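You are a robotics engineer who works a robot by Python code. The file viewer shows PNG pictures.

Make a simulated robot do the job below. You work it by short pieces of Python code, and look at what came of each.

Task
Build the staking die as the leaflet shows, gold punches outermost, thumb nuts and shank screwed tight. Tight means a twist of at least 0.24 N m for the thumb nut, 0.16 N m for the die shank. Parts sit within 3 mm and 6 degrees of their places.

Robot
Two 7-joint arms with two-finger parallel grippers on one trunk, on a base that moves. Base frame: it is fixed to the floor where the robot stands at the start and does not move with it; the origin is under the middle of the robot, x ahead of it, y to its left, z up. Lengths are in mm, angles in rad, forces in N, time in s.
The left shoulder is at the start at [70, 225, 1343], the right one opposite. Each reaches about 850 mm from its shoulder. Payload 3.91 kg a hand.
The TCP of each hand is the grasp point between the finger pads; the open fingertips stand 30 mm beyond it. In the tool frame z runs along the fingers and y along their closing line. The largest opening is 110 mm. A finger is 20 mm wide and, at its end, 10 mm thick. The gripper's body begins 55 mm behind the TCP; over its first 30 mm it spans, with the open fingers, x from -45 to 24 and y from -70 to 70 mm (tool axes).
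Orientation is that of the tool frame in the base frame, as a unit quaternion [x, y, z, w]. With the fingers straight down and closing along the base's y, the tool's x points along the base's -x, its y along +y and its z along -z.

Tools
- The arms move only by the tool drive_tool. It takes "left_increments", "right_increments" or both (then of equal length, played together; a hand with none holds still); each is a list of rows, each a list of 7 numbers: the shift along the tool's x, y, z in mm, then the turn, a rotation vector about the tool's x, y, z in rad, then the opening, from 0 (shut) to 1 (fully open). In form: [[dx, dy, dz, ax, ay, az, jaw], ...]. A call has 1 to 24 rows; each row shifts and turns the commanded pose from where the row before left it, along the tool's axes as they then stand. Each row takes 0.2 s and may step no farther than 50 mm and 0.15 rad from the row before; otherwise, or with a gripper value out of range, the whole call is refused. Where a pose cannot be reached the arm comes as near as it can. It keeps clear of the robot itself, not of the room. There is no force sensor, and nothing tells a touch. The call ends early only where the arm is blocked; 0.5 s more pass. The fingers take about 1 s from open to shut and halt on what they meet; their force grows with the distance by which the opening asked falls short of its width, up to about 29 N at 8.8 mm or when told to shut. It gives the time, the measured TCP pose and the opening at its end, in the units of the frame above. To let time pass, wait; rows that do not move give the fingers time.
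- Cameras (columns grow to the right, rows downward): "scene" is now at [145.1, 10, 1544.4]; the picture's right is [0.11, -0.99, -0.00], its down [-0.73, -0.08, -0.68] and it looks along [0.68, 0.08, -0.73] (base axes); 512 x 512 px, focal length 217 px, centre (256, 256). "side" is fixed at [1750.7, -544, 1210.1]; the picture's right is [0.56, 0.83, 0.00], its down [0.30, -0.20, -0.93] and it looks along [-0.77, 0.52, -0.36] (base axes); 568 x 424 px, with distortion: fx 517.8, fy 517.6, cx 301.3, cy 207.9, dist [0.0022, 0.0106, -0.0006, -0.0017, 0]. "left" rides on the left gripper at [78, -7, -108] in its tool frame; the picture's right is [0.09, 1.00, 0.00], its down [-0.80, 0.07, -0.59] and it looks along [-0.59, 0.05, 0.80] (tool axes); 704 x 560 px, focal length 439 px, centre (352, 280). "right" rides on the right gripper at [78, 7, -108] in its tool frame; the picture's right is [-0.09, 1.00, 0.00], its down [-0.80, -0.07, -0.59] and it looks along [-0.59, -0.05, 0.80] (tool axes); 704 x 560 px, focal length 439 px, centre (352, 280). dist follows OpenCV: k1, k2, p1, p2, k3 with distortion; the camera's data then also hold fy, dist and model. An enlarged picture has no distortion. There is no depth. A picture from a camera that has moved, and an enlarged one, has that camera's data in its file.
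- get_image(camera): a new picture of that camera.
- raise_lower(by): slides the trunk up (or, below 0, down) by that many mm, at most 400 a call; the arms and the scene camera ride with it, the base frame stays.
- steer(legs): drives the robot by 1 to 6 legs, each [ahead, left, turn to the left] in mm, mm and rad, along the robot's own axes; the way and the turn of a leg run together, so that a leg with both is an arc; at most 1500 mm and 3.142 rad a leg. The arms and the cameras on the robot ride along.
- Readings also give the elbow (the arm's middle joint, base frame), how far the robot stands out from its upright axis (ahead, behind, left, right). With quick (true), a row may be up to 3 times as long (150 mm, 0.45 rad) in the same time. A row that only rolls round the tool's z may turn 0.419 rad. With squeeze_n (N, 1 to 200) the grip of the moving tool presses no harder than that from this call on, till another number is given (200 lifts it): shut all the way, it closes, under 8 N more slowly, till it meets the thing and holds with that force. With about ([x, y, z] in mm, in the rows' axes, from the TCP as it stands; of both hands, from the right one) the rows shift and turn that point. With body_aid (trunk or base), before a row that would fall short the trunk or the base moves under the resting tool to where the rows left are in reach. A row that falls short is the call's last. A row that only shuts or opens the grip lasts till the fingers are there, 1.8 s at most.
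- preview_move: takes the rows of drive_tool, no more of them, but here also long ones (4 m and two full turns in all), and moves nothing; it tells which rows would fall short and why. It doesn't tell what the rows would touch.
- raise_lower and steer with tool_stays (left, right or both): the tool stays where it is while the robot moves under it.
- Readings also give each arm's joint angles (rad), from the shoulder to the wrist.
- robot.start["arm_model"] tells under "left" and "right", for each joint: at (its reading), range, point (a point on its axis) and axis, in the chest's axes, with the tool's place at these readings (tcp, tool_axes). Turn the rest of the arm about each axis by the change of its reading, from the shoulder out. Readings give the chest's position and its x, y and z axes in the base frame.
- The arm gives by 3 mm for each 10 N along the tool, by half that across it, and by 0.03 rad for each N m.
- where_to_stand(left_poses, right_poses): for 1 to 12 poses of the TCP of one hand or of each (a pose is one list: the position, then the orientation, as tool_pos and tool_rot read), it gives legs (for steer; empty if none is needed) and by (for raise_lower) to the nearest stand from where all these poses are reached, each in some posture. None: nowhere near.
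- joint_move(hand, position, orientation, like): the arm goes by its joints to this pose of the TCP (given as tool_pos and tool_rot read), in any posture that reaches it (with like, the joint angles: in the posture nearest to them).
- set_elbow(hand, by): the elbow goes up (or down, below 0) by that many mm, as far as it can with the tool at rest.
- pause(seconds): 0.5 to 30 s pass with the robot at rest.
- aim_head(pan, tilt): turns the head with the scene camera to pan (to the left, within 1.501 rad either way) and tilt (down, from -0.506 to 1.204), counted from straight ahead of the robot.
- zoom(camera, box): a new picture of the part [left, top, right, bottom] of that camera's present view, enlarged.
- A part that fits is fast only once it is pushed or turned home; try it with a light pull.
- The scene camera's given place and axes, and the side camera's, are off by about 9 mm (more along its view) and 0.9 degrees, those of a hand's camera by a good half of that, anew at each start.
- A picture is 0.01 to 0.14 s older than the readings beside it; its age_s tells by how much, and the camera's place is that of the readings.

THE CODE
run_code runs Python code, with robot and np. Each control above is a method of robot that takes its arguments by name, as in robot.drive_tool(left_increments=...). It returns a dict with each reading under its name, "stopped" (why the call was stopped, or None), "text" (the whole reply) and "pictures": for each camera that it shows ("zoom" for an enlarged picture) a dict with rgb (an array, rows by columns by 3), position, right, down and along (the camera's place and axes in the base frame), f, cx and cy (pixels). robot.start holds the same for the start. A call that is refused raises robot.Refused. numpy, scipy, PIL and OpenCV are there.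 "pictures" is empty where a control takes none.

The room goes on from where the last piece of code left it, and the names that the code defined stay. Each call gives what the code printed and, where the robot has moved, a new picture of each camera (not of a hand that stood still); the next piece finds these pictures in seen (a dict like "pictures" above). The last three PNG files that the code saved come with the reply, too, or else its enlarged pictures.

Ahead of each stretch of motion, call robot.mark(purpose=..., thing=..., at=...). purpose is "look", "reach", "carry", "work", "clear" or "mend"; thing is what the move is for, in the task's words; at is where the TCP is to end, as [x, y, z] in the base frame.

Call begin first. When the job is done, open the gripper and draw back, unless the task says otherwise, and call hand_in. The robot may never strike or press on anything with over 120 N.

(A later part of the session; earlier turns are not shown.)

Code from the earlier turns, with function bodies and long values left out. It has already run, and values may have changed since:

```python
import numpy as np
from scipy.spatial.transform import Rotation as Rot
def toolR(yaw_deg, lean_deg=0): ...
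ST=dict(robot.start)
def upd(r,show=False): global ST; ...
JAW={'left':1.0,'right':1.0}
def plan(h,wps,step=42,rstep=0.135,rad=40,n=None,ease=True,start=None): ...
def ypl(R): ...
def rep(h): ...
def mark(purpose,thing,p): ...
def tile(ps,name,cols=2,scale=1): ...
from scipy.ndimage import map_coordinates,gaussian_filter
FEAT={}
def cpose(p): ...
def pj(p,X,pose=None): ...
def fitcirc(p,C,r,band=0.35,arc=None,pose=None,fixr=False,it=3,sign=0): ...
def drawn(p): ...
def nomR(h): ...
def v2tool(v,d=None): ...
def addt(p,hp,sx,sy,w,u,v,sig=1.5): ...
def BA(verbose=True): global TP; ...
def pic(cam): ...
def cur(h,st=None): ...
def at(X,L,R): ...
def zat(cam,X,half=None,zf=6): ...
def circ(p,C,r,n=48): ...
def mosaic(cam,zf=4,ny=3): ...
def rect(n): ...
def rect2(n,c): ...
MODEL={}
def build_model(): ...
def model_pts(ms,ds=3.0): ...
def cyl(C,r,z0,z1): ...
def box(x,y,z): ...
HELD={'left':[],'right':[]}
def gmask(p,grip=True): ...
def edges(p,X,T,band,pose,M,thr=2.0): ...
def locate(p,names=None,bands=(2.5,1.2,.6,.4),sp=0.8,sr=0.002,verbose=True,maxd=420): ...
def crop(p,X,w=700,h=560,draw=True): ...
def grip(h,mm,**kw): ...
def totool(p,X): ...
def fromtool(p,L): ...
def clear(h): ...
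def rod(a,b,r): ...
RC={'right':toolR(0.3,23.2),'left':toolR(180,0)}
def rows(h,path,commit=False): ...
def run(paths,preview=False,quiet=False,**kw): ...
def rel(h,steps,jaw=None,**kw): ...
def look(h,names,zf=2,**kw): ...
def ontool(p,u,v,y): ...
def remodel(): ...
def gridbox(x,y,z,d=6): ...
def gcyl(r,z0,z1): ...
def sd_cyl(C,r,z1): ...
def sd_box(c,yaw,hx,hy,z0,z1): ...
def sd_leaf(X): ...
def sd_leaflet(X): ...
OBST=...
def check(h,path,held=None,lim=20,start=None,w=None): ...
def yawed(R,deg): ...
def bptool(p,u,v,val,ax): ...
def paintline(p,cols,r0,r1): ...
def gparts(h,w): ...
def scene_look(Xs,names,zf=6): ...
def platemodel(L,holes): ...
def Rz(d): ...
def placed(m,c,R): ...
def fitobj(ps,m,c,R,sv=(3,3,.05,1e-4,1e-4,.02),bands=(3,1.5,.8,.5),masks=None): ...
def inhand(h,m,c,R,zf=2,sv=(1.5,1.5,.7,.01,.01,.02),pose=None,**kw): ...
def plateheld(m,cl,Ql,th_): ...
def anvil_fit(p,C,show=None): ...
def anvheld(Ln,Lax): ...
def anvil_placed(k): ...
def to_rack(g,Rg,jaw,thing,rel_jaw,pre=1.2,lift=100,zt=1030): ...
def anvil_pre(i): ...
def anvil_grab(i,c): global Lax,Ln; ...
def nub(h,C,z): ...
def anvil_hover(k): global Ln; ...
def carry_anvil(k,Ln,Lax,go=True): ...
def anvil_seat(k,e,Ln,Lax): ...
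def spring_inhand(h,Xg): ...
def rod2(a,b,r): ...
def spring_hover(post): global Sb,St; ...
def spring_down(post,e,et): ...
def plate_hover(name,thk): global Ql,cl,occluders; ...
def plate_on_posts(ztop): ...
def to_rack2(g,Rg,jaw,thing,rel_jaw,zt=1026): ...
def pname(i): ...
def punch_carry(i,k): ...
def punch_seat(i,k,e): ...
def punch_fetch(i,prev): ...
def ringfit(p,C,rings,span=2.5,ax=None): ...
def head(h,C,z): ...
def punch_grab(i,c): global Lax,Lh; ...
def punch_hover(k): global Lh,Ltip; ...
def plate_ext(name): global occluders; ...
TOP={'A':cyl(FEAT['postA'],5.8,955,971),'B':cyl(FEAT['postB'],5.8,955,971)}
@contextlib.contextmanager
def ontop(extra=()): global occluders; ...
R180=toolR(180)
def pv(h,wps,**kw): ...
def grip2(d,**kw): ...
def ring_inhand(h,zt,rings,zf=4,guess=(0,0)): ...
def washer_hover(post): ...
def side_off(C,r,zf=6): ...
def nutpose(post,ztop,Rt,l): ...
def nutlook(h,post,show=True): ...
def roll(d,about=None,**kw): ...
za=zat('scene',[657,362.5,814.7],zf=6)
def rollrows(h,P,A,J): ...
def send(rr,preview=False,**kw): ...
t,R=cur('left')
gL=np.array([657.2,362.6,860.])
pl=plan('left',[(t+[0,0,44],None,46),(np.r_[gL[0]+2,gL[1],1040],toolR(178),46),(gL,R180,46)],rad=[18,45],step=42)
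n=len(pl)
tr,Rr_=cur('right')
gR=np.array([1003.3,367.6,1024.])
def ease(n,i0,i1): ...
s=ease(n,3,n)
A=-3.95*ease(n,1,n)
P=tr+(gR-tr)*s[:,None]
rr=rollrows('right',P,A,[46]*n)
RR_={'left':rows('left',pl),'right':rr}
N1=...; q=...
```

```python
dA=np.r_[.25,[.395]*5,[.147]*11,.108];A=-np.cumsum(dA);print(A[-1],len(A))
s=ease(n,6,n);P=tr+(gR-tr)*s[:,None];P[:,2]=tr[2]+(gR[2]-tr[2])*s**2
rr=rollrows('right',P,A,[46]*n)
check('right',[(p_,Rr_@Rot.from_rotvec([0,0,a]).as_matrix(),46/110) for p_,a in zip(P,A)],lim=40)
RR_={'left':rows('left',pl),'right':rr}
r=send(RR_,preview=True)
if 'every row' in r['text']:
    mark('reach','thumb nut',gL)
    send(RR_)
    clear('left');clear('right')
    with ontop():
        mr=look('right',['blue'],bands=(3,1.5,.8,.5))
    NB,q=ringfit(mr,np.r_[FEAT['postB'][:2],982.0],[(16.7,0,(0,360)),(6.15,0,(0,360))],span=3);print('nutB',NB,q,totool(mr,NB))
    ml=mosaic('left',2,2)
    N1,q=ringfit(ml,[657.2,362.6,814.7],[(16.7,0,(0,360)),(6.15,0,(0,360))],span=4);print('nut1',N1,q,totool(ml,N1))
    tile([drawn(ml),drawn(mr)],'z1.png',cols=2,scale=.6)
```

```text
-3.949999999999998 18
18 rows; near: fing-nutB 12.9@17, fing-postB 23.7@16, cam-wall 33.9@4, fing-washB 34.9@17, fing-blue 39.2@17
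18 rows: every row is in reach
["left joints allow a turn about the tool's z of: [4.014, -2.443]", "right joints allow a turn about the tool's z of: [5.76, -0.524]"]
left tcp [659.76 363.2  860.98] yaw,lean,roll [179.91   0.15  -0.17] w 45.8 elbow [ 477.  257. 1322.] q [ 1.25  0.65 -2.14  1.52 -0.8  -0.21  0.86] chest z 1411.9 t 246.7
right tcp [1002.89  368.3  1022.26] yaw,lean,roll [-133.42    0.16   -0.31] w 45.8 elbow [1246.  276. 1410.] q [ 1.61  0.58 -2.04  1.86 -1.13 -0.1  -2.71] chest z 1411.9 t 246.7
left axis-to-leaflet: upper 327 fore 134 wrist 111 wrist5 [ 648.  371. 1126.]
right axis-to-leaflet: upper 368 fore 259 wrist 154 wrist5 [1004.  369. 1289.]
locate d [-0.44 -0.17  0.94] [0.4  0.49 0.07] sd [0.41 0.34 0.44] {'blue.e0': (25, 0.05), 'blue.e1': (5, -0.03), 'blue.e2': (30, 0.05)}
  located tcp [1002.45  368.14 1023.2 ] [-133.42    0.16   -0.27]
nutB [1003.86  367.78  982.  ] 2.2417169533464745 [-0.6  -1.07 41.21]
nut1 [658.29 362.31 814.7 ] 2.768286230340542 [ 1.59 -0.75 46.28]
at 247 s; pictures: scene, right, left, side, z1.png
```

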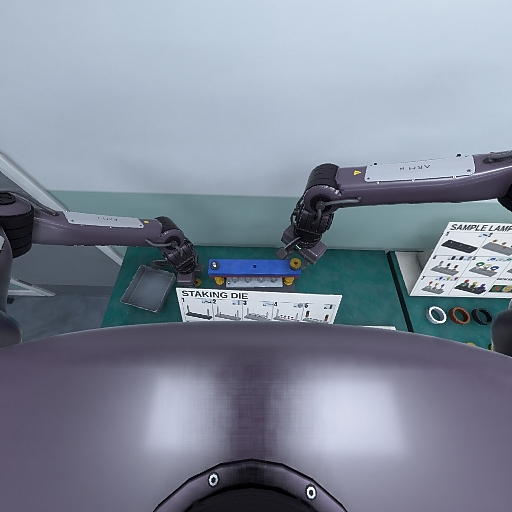

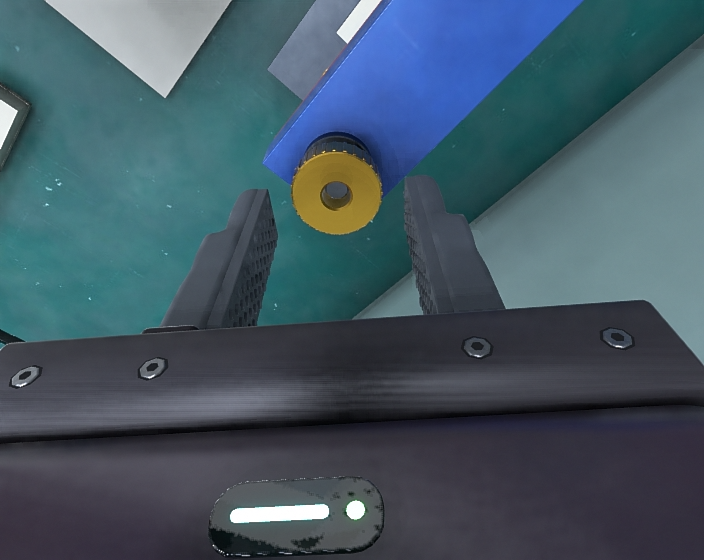

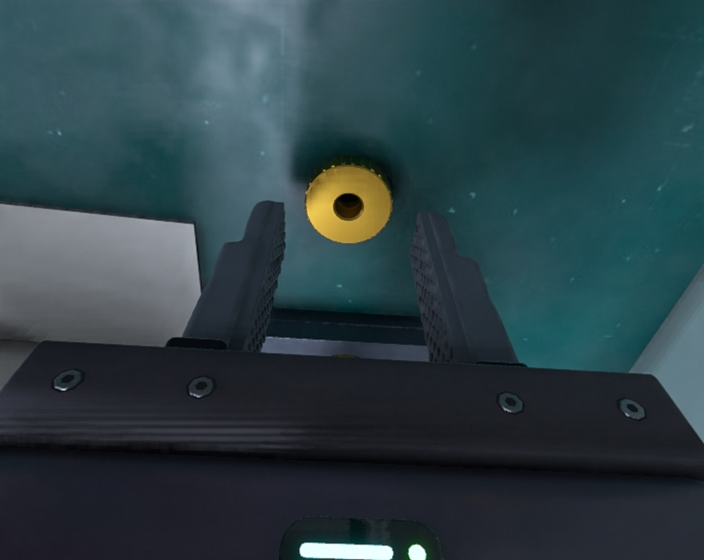

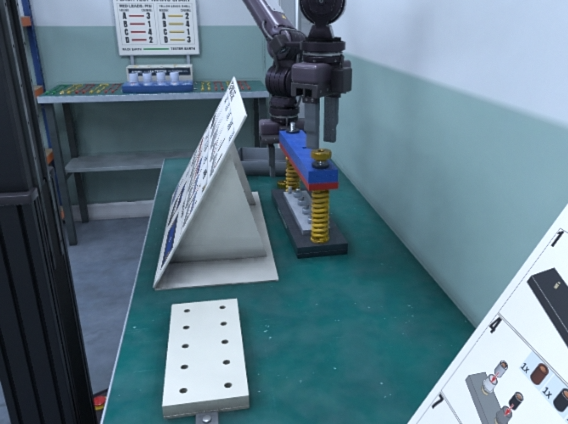

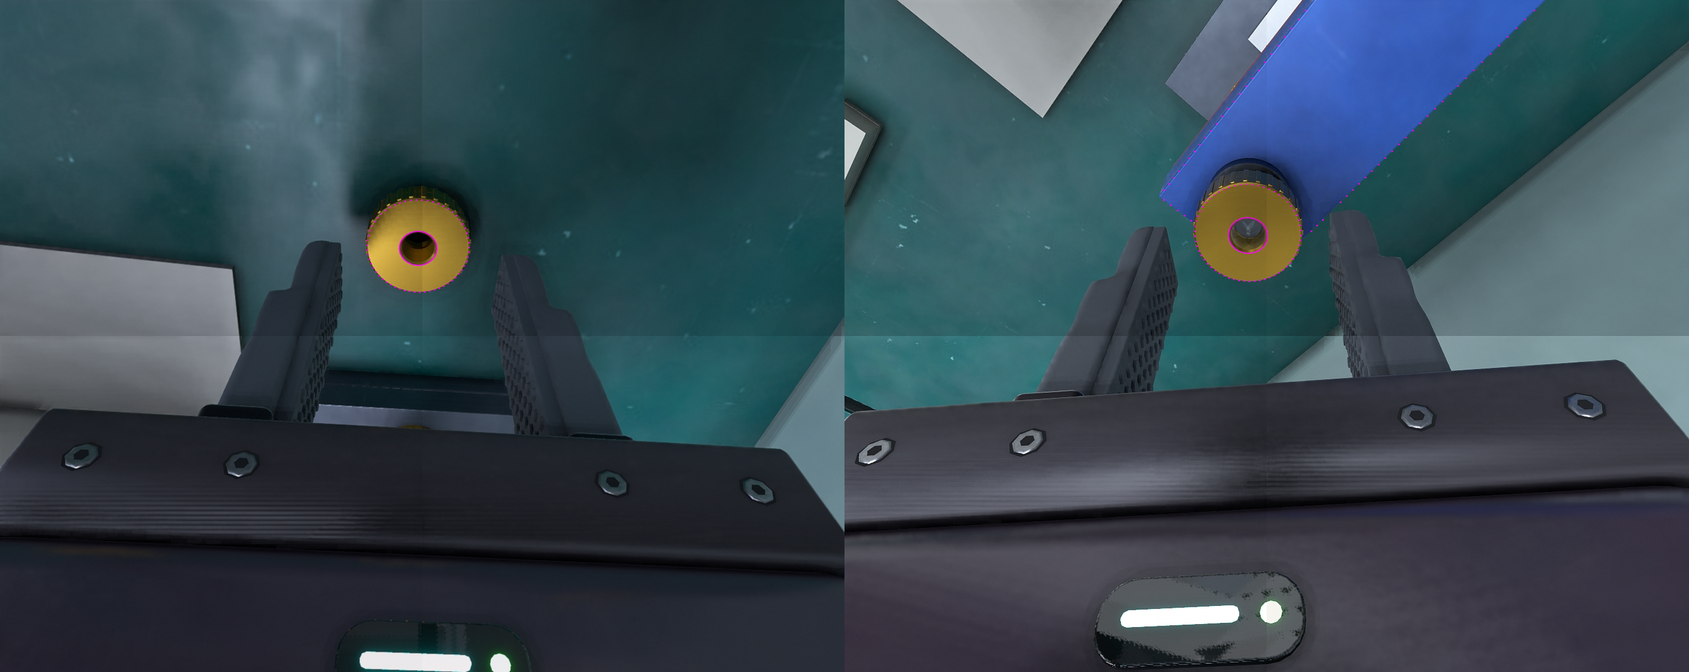

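```python
AX={'A':np.array([747.6,366.75]),'B':np.array([1003.7,367.7])}
gL=np.array([658.29,362.31,834.6]);gR=np.r_[AX['B'],1001.2]
pl=plan('left',[(gL,R180,44)],n=3);pr=plan('right',[(gR,toolR(-133.42),44)],n=3)
check('left',pl,lim=22)
mark('reach','thumb nut',gL)
run({'left':pl,'right':pr});clear('left')
def nutfit(p,C,free_z=False):
    c,q=ringfit(p,C,[(16.65,0,(0,360)),(6.15,0,(0,360))],span=2.5);return c,q
with ontop():
    mr=look('right',['blue'],bands=(2,1.2,.8,.5))
NB,q=nutfit(mr,np.r_[AX['B'],982.0]);print('nutB',NB,q,totool(mr,NB))
zl=zat('left',[658.3,362.3,814.7],zf=3);N1,q=nutfit(zl,[658.3,362.3,814.7]);print('nut1',N1,q,totool(zl,N1))
c,r_,e_=fitcirc(zl,N1,16.6,band=.04,arc=(-80,80));print(r_,e_);c,r_,e_=fitcirc(zl,N1,6.17,band=.1);print(r_,e_)
tile([drawn(zl),zat('side',FEAT['postB'],zf=6)],'z1.png',cols=2)
```

```text
3 rows; near: fing-nut1 3.6@2, fing-table 4.9@2, body-leaflet 19.2@2
left tcp [656.38 361.79 833.99] yaw,lean,roll [-179.49    0.14   -0.04] w 43.7 elbow [ 484.  252. 1306.] q [ 1.2   0.63 -2.13  1.46 -0.76 -0.22  0.84] chest z 1404.6 t 248.0
   off target [-1.91 -0.52 -0.61]
right tcp [1004.15  366.94 1001.24] yaw,lean,roll [-133.59   -0.35   -0.1 ] w 43.7 elbow [1248.  279. 1398.] q [ 1.57  0.58 -2.05  1.84 -1.1  -0.12 -2.73] chest z 1404.6 t 248.0
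   off target [ 0.45 -0.76  0.04]
left axis-to-leaflet: upper 308 fore 122 wrist 112 wrist5 [ 646.  369. 1100.]
locate d [-0.6   0.94  0.3 ] [1.15 0.34 1.71] sd [0.4  0.31 0.4 ] {'blue.e0': (26, -0.0), 'blue.e2': (26, 0.03)}
  located tcp [1003.55  367.88 1001.54] [-133.49   -0.31   -0.04]
nutB [1003.86  367.78  982.  ] 2.214112616743377 [-0.25 -0.28 19.54]
nut1 [656.18 361.98 814.7 ] 2.91412023552653 [ 0.25  0.21 19.29]
16.479245433139962 0.020932043426560687
6.158677823161746 0.016116226622673393
at 248 s; pictures: scene, right, left, side, z1.png
```

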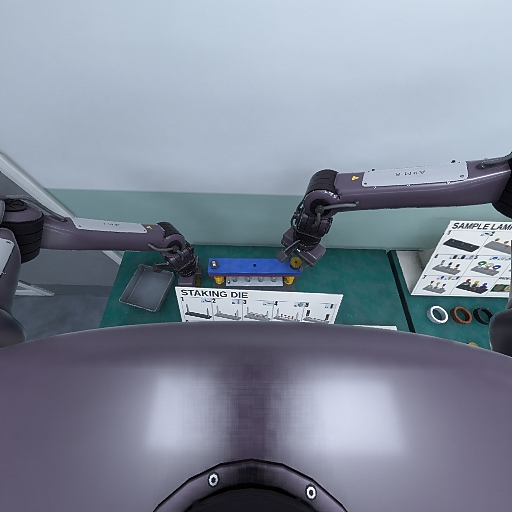

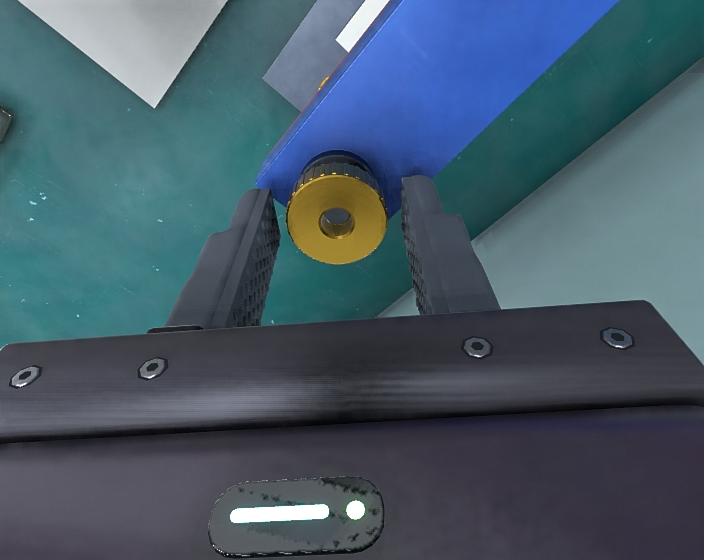

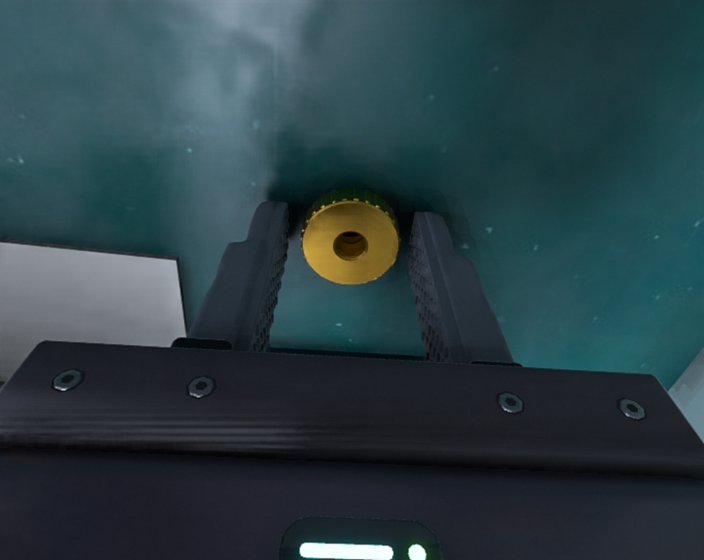

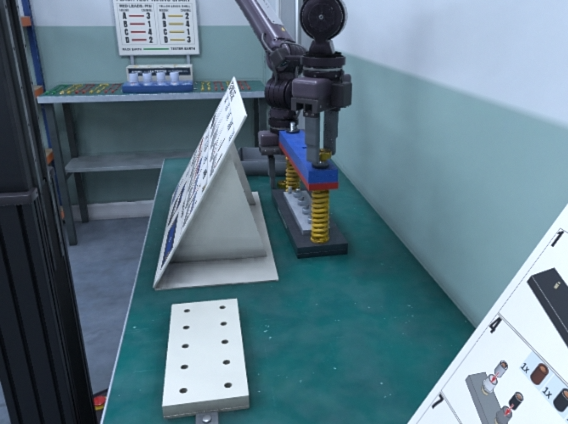

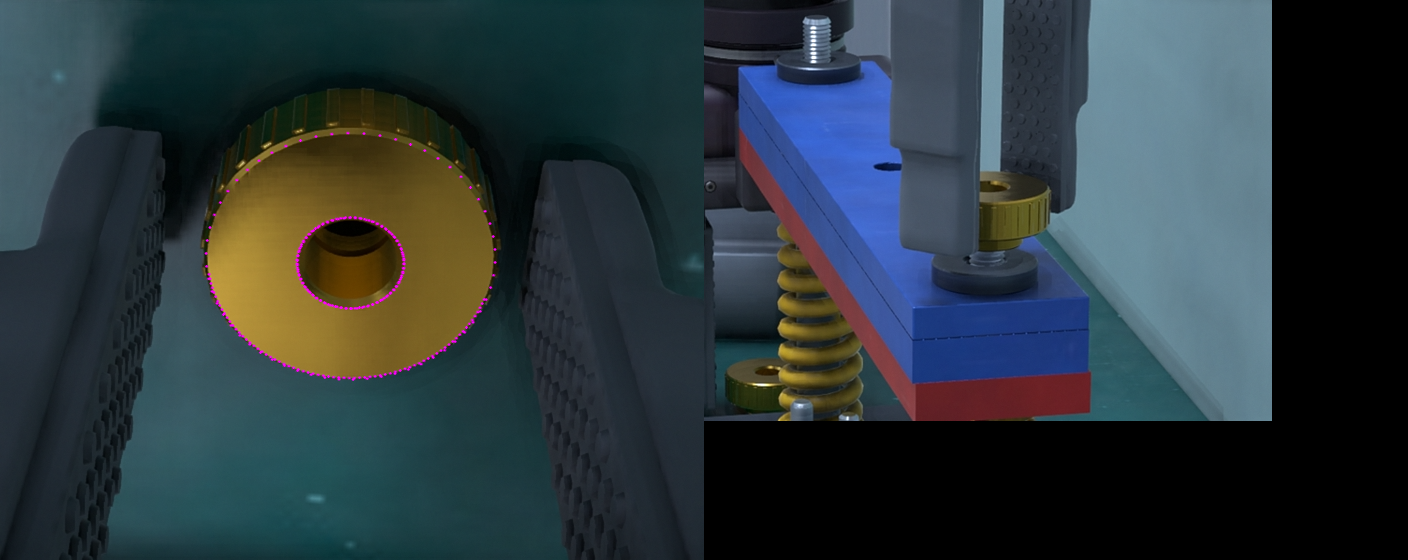

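```python
grip('left',0)
nl,zl=ring_inhand('left',20.1,[(16.65,0,(0,360)),(6.15,0,(0,360))],zf=3)
C=fromtool(zl,nl);c,r_,e_=fitcirc(zl,C,16.6,band=.04,arc=(-80,80));print(r_,e_)
OBST.pop('nut1');MODEL.pop('nut1');HELD['left']=[nl+cyl([0,0],17.5,0,15)]
t,R=cur('left');RL=toolR(288)
hA=np.r_[AX['A'],975.4+5+15]-RL@nl
pl=plan('left',[(t+[0,2,50],toolR(190),0),(np.array([664,367,1034]),toolR(248),0),(hA+[-6,0,17],toolR(284),0),(hA,RL,0)],rad=[20,40,14],step=42,rstep=.145)
for a in pl: print(a[0].round(),round(ypl(a[1])[0]))
check('left',pl,held=HELD['left'][0],w=34,lim=45)
r=run({'left':pl},preview=True)
```

```text
left width 33.1 t 249.3
left in hand [-0.47 -0.11 20.1 ] q 2.29
16.687819490592574 0.03803953235732151
[656. 363. 858.] -175
[657. 364. 893.] -167
[658. 365. 914.] -159
[659. 365. 935.] -150
[660. 366. 957.] -142
[661. 366. 978.] -134
[662. 366. 999.] -126
[ 667.  367. 1017.] -117
[ 677.  367. 1027.] -109
[ 690.  367. 1032.] -101
[ 706.  367. 1033.] -92
[ 724.  366. 1033.] -84
[ 741.  366. 1030.] -76
[ 748.  366. 1016.] -72
14 rows; near: held-table 8.3@0, held-postA 13.1@13, fing-table 13.4@0, fing-postA 15.4@13, held-washA 20.5@13, body-leaflet 21.6@0, body-blue 22.6@2, body-red 24.6@1, fing-washA 25.6@13, held-blue 25.6@13, body-washA 27.9@2, fing-blue 30.7@13, body-sprA 31.0@0, wrist-blue 34.9@0, body-postA 35.7@2, fing-leaflet 36.1@0, wrist-washA 40.2@0, wrist-red 40.3@0, fing-red 40.6@4, wrist-postA 44.7@0
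14 rows: every row is in reach
at 249 s; pictures: scene, left, side, 1097_zoom.png
```

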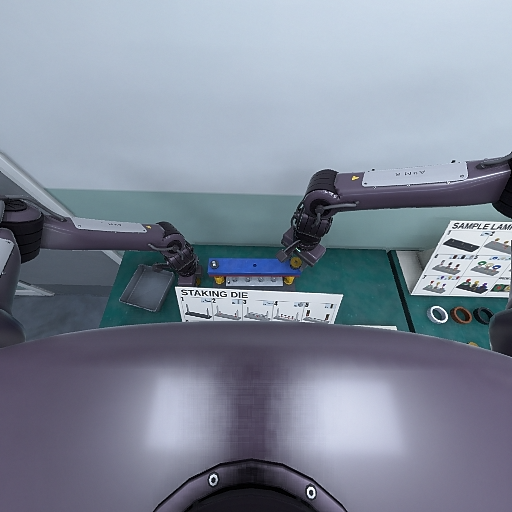

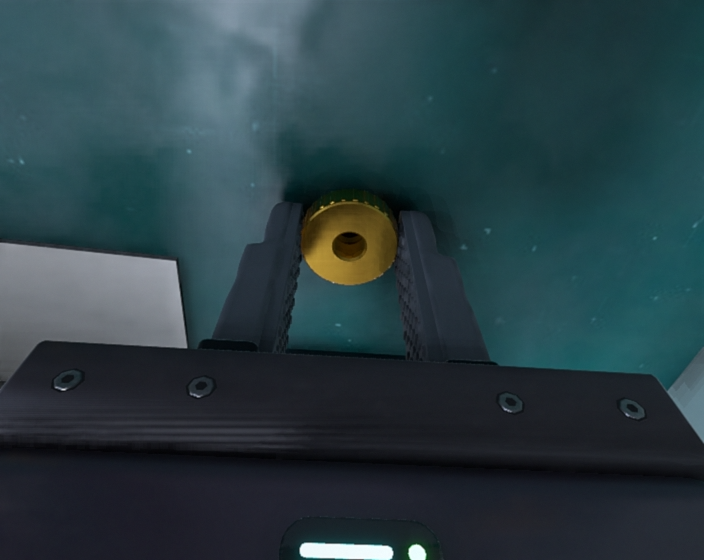

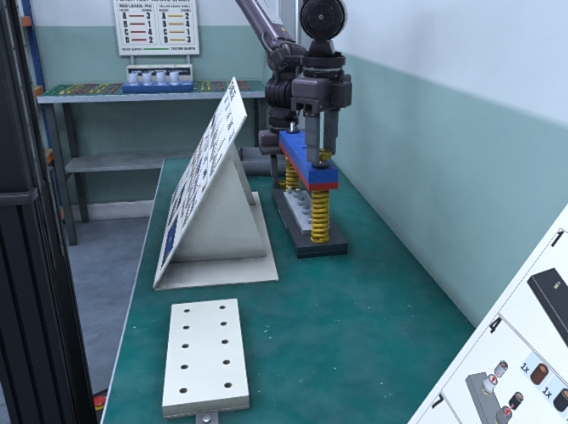

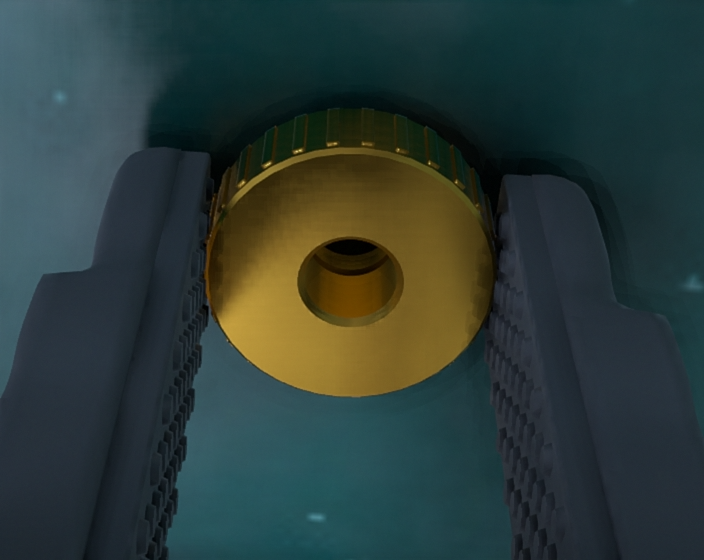

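```python
mark('carry','thumb nut',hA)
run({'left':pl});print([l for l in ST['text'].split('\n') if 'allow' in l])
TOP['wA']=cyl(FEAT['postA'],16,954.8,960)
mp,zl,zs=nutlook('left','postA',show=False)
t,R=cur('left');c,q=nutfit(zl,t+R@nl);nl=totool(zl,c);print('in hand',nl,'nut top',c,'vs axis',c[:2]-AX['A'])
tile([drawn(mp)],'z1.png',cols=1,scale=.7);tile([drawn(zl),zs],'z2.png',cols=2)
```

```text
left tcp [ 747.63  366.21 1013.47] yaw,lean,roll [-72.05  -0.43  -0.39] w 33.1 elbow [ 483.  257. 1310.] q [ 1.2   0.65 -1.52  1.81 -1.46 -0.33  3.02] chest z 1402.8 t 253.0
   off target [-0.01 -0.05 -2.03]
["left joints allow a turn about the tool's z of: [6.283, 0.0]"]
locate d [-0.32 -0.06  0.94] [1.1  0.12 0.18] sd [0.37 0.31 0.22] {'blue.c0': (23, -0.07), 'blue.e0': (47, 0.09), 'blue.e2': (33, 0.11), 'blue.e3': (6, 0.01)}
  located tcp [ 747.32  366.15 1014.41] [-72.04  -0.37  -0.4 ]
in hand [-0.69 -0.13 20.1 ] nut top [747.4  366.77 994.31] vs axis [-0.2   0.02]
at 253 s; pictures: scene, left, side, z1.png, z2.png
```

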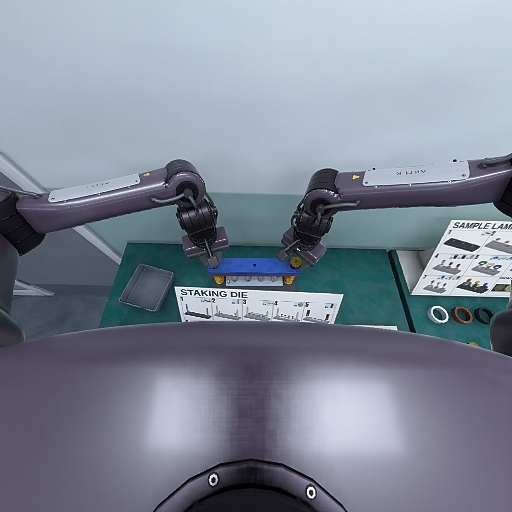

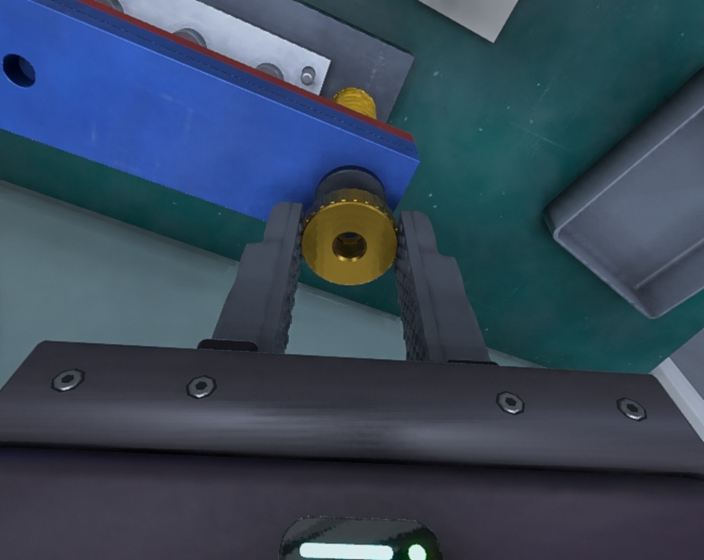

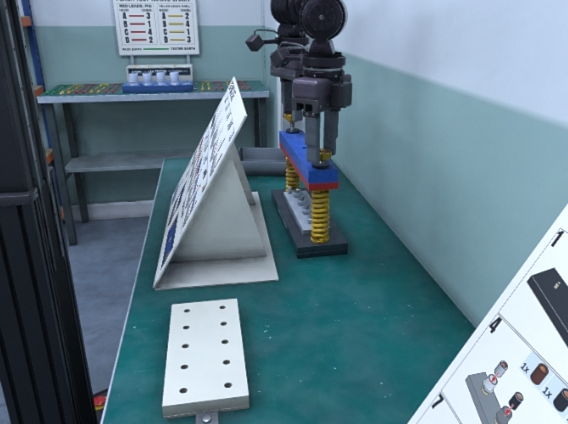

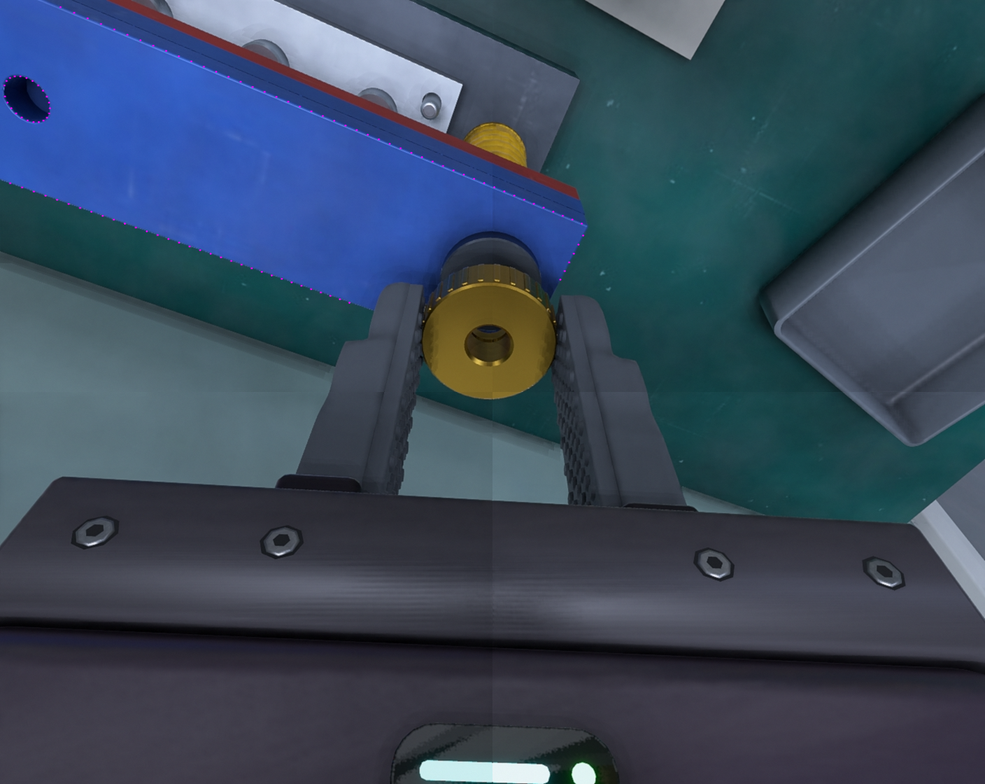

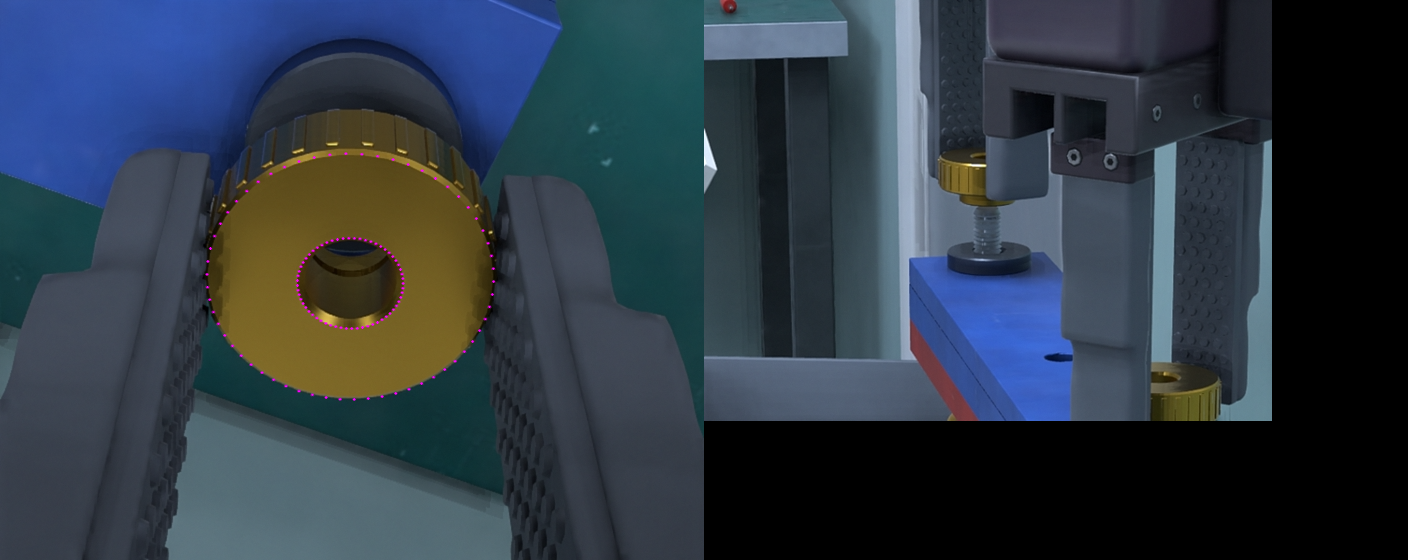

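```python
nl=np.array([-0.6,-0.12,20.1])
pl=[(np.r_[AX['A'],z]-toolR(y)@nl,toolR(y),0) for z,y in ((992.5,284),(989.5,280),(986,277),(983,276),(980.9,276))]
mark('carry','thumb nut',pl[-1][0])
run({'left':pl});print([l for l in ST['text'].split('\n') if 'allow' in l])
def state(show=True):
    out={};ims=[]
    for h,k in (('left','A'),('right','B')):
        TOP['n'+k]=cyl(np.r_[AX[k],0],18.5,960,NZ[k]+1)
        with ontop():
            mp=mosaic(h,2,2);locate(mp,['blue'],bands=(2,1.2,.8,.5),verbose=False)
        t,R=cur(h);zl=zat(h,np.r_[AX[k],NZ[k]],zf=3);c,q=nutfit(zl,np.r_[AX[k],NZ[k]]);l=totool(zl,c)
        print(h,'tcp-axis',t[:2]-AX[k],'z',round(t[2],2),'ypl',ypl(R),'cmd ypl',ypl(RC[h]),'nut-axis',c[:2]-AX[k],'nut in tool',l,'j7',ST[h+'_joint angles'][6],'w',ST[h+'_gripper_width'])
        out[h]=(t,R,l,zl);ims.append(zl)
    zs=zat('side',np.r_[(AX['A']*.35+AX['B']*.65),965],zf=6)
    if show: tile(ims+[zs],'z2.png',cols=3,scale=.9)
    out['side']=zs
    return out
NZ={'A':982.85,'B':982.1}
S=state()
```

```text
left tcp [ 747.47  365.49 1001.73] yaw,lean,roll [-84.     0.41   0.56] w 33.1 elbow [ 487.  271. 1340.] q [ 1.32  0.62 -1.72  1.81 -1.34 -0.28  2.85] chest z 1403.7 t 254.4
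   off target [-0.07 -0.65  0.73]
["left joints allow a turn about the tool's z of: [6.109, -0.175]"]
left tcp-axis [-0.13 -1.23] z 1002.77 ypl [-83.93   0.48   0.5 ] cmd ypl [-84.1    0.09   0.48] nut-axis [-0.3  -0.37] nut in tool [-0.7  -0.09 19.93] j7 2.855 w 33.1
right tcp-axis [0.02 0.29] z 1001.87 ypl [-133.37   -0.29   -0.03] cmd ypl [-133.39   -0.35    0.21] nut-axis [0.5  0.15] nut in tool [-0.33 -0.44 19.77] j7 -2.731 w 43.7
at 254 s; pictures: scene, left, side, z2.png
```

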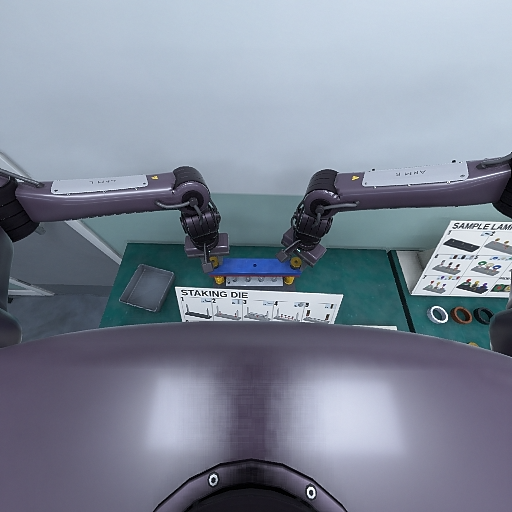

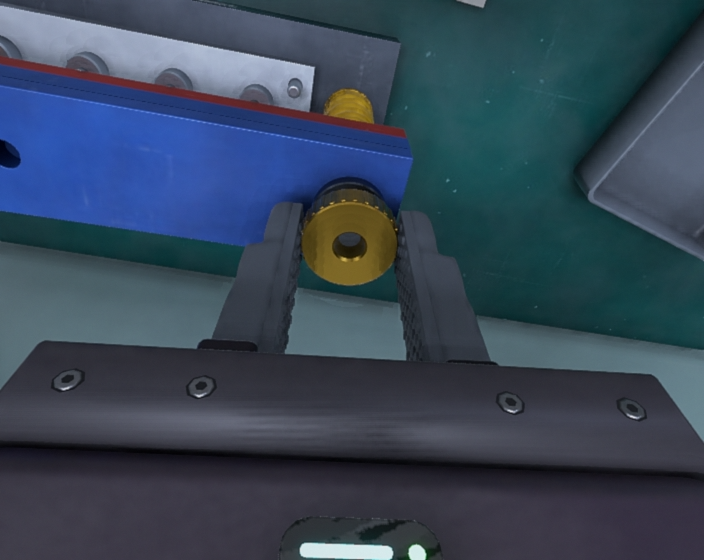

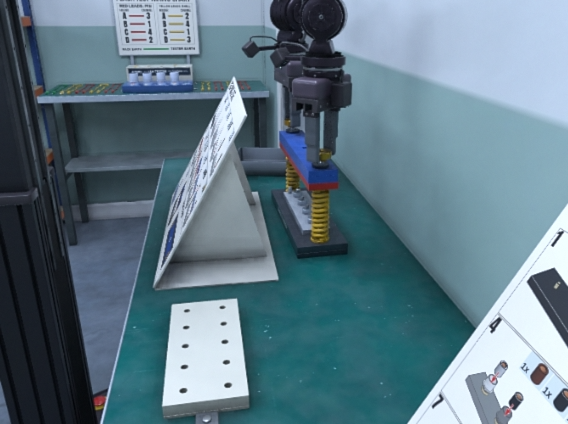

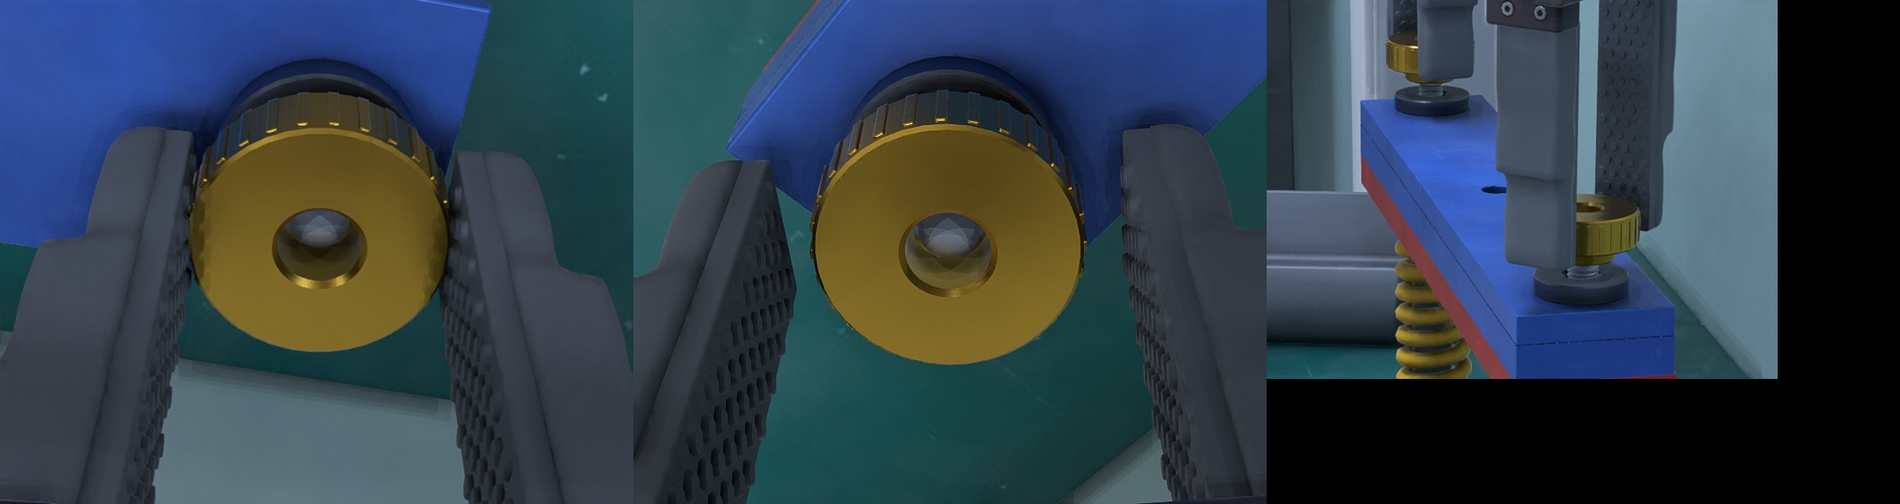

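```python
def fixrow(h,shift,jaw,roll_=0,level=True):
    """one small row: bench shift, level the commanded tool axis, optional roll"""
    Rc=RC[h];R=cur(h)[1];Q=Rc
    if level:
        z=R[:,2];ax=np.cross(z,[0,0,-1.]);Q=Rot.from_rotvec(ax*level).as_matrix()@Rc
    Q=Q@Rot.from_rotvec([0,0,roll_]).as_matrix()
    return [float(x) for x in np.r_[Rc.T@np.array(shift,float),Rot.from_matrix(Rc.T@Q).as_rotvec(),jaw/110]]
def strokerows(a,dz,jaw,vmax=.4):
    s=np.sign(a);m=abs(a)-.28;n=int(np.ceil(m/vmax));j=jaw/110
    return [[0,0,dz,0,0,s*.14,j]]+[[0,0,0,0,0,float(s*m/n),j]]*n+[[0,0,0,0,0,s*.14,j]]
Z=lambda jaw:[0,0,0,0,0,0,jaw/110]
SH=23
RR_={'left':[fixrow('left',(0,.8,0),0),Z(0)]+strokerows(5.7,.6,0),'right':[fixrow('right',(.35,-.1,0),44),Z(SH)]+strokerows(5.7,1.0,SH)}
print(RR_['left'][0],RR_['right'][0])
for h in RR_:
    t,R=cur(h);check(h,[(t-[0,0,8],yawed(R,-a),44/110) for a in range(0,330,15)],lim=60)
send(RR_,preview=True);
```

```text
[-0.795768719975842, -0.08216953251711057, 0.0005587789620718986, 0.008770227310255835, 0.008322456145785818, 5.540533342790231e-05, 0.0] [-0.1677325116169241, -0.32304945650185385, -0.0022029980787046095, -0.0005409121527164586, -0.005007519111257561, -2.151205327382675e-05, 0.4]
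22 rows; near: fing-washA 7.2@20, fing-blue 9.6@0, fing-postA 12.6@0, fing-red 31.1@0, cam-leaflet 34.3@2, fing-sprA 43.8@17, body-leaflet 43.8@5, fing-leaflet 56.4@18
22 rows; near: fing-nutB 3.6@19, fing-washB 7.3@19, fing-blue 9.0@0, fing-postB 16.2@19, fing-red 30.5@0, cam-leaflet 41.6@21, fing-sprB 43.2@21, body-leaflet 56.9@14, cam-wall 59.8@9
18 rows: every row is in reach
at 254 s; pictures: scene, side
```

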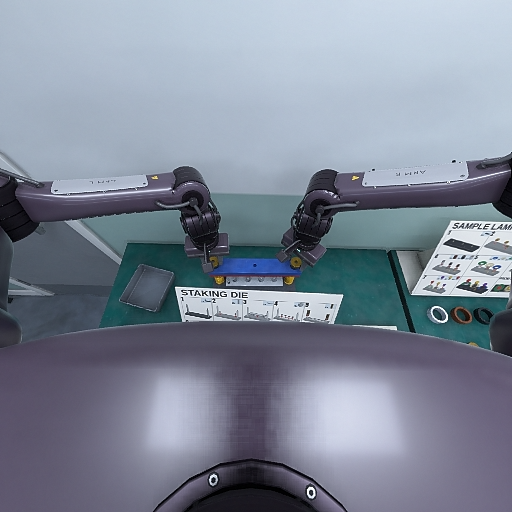

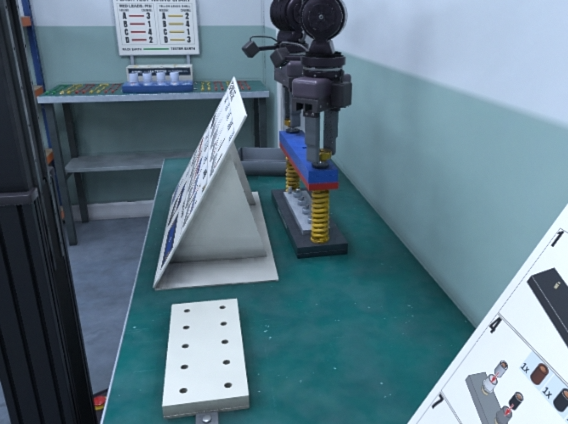

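```python
RR_['left'][0]=fixrow('left',(0,.8,0),0,level=.8)
mark('work','thumb nut',np.r_[AX['A'],1001])
send(RR_)
NZ={'A':982.85-1.36,'B':982.1-1.36}
S=state()
```

```text
["left joints allow a turn about the tool's z of: [0.349, -5.934]", "right joints allow a turn about the tool's z of: [0.175, -6.109]"]
left tcp [ 747.65  366.   1000.98] yaw,lean,roll [-50.93  -0.02   0.07] w 32.9 elbow [ 523.  296. 1432.] q [ 1.7   0.47 -2.23  1.85 -0.96 -0.05 -2.7 ] chest z 1409.5 t 258.8
right tcp [1003.65  368.15 1000.27] yaw,lean,roll [-100.1     0.27   -0.03] w 32.5 elbow [1261.  262. 1344.] q [ 1.32  0.65 -1.74  1.8  -1.29 -0.28  2.87] chest z 1409.5 t 258.8
left tcp-axis [ 0.22 -0.97] z 1002.11 ypl [-50.89  -0.01   0.02] cmd ypl [-50.69  -0.2    0.22] nut-axis [-0.28 -0.16] nut in tool [-0.95 -0.13 20.62] j7 -2.698 w 32.9
right tcp-axis [-0.04  0.48] z 999.93 ypl [-100.05    0.3    -0.06] cmd ypl [-99.97   0.08   0.24] nut-axis [-0.07  0.04] nut in tool [ 0.53 -0.03 19.19] j7 2.873 w 32.5
at 259 s; pictures: scene, right, left, side, z2.png
```

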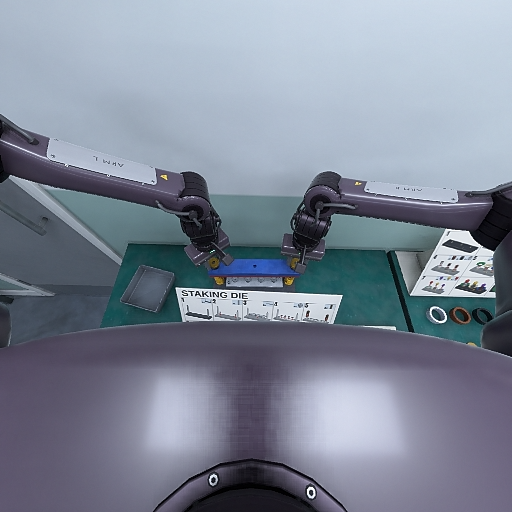

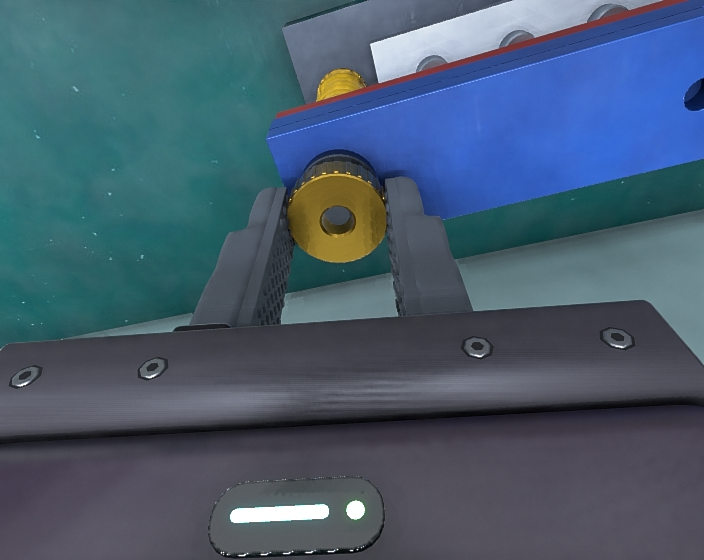

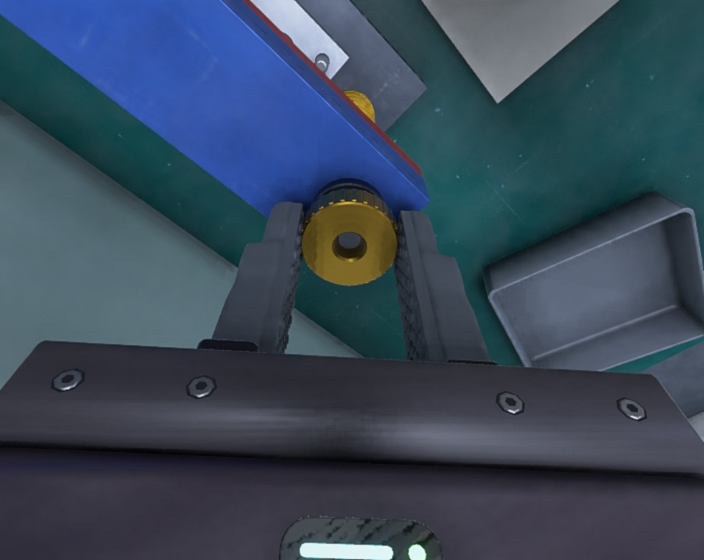

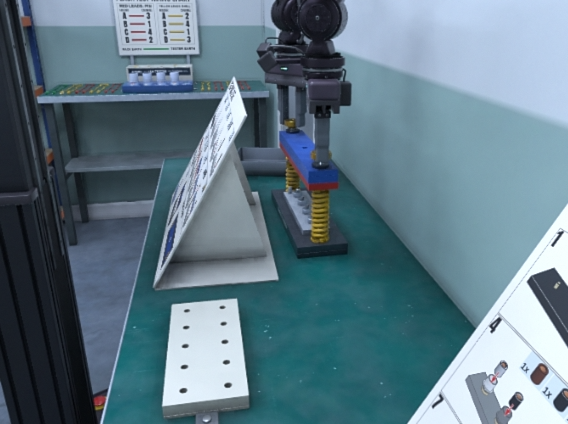

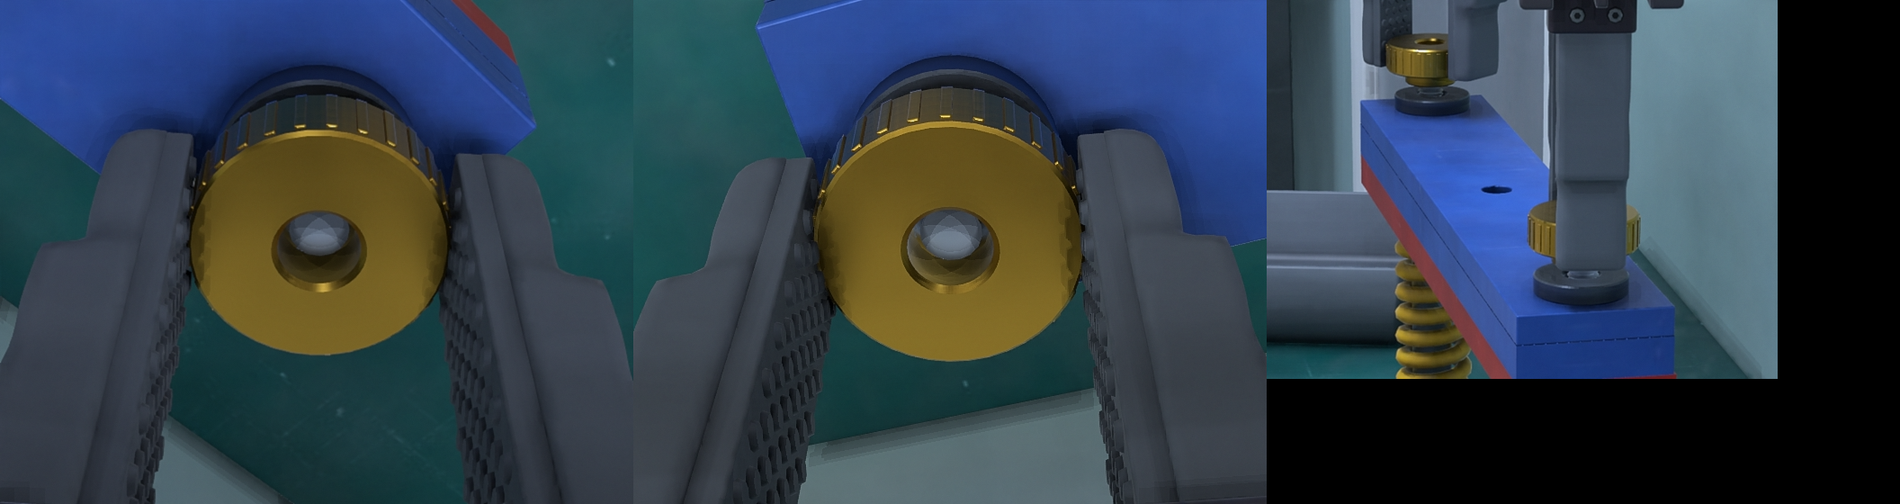

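```python
OP=43
RR_={h:[Z(OP)]+strokerows(-5.7,0,OP) for h in ('left','right')}
mark('work','thumb nut',np.r_[AX['A'],1000])
send(RR_)
S=state()
def postdepth(zl,k):
    """height of the nut's top over the post's top from the parallax of the post's flat"""
    c,q=nutfit(zl,np.r_[AX[k],NZ[k]]);best=[]
    for d in np.arange(-2,9,.05):
        a=np.radians(np.arange(0,360,4.));P=c+np.c_[4*np.cos(a),4*np.sin(a),0*a-d];uv=pj(zl,P)
        o=cpose(zl)[0];X=P+(o-P)*(d/(o[2]-P[:,2]))[:,None];vis=np.linalg.norm(X[:,:2]-c[:2],axis=1)<5.0 if d>0 else np.ones(len(a),bool)
        if vis.sum()<10: continue
        best.append((np.mean(np.sqrt(map_coordinates(zl['_lg'],[uv[vis,1]-.5,uv[vis,0]-.5],order=1))),d))
    return max(best)[1]
for h,k in (('left','A'),('right','B')): print(k,'nut top over post top',round(postdepth(S[h][3],k),2),'model',NZ[k]-975.39)
```

```text
["left joints allow a turn about the tool's z of: [6.109, -0.175]", "right joints allow a turn about the tool's z of: [5.934, -0.524]"]
left tcp [ 749.95  366.19 1000.94] yaw,lean,roll [-84.07  -0.27   0.05] w 43.2 elbow [ 491.  269. 1340.] q [ 1.28  0.62 -1.71  1.77 -1.31 -0.29  2.82] chest z 1415.9 t 263.1
right tcp [1004.94  367.94 1000.3 ] yaw,lean,roll [-133.4    -0.22    0.06] w 43.3 elbow [1227.  291. 1435.] q [ 1.69  0.49 -2.25  1.84 -0.94 -0.06 -2.67] chest z 1415.9 t 263.1
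left tcp-axis [ 1.26 -0.59] z 1001.3 ypl [-83.95  -0.21   0.07] cmd ypl [-84.11  -0.29   0.07] nut-axis [-0.23 -0.25] nut in tool [-0.57  1.43 19.81] j7 2.817 w 43.2
right tcp-axis [1.24 0.18] z 1000.53 ypl [-133.34   -0.21    0.05] cmd ypl [-133.38   -0.06    0.24] nut-axis [0.87 0.13] nut in tool [ 0.23  0.22 19.79] j7 -2.67 w 43.3
A nut top over post top 5.6 model 6.100000000000023
B nut top over post top 5.0 model 5.350000000000023
at 263 s; pictures: scene, right, left, side, z2.png
```

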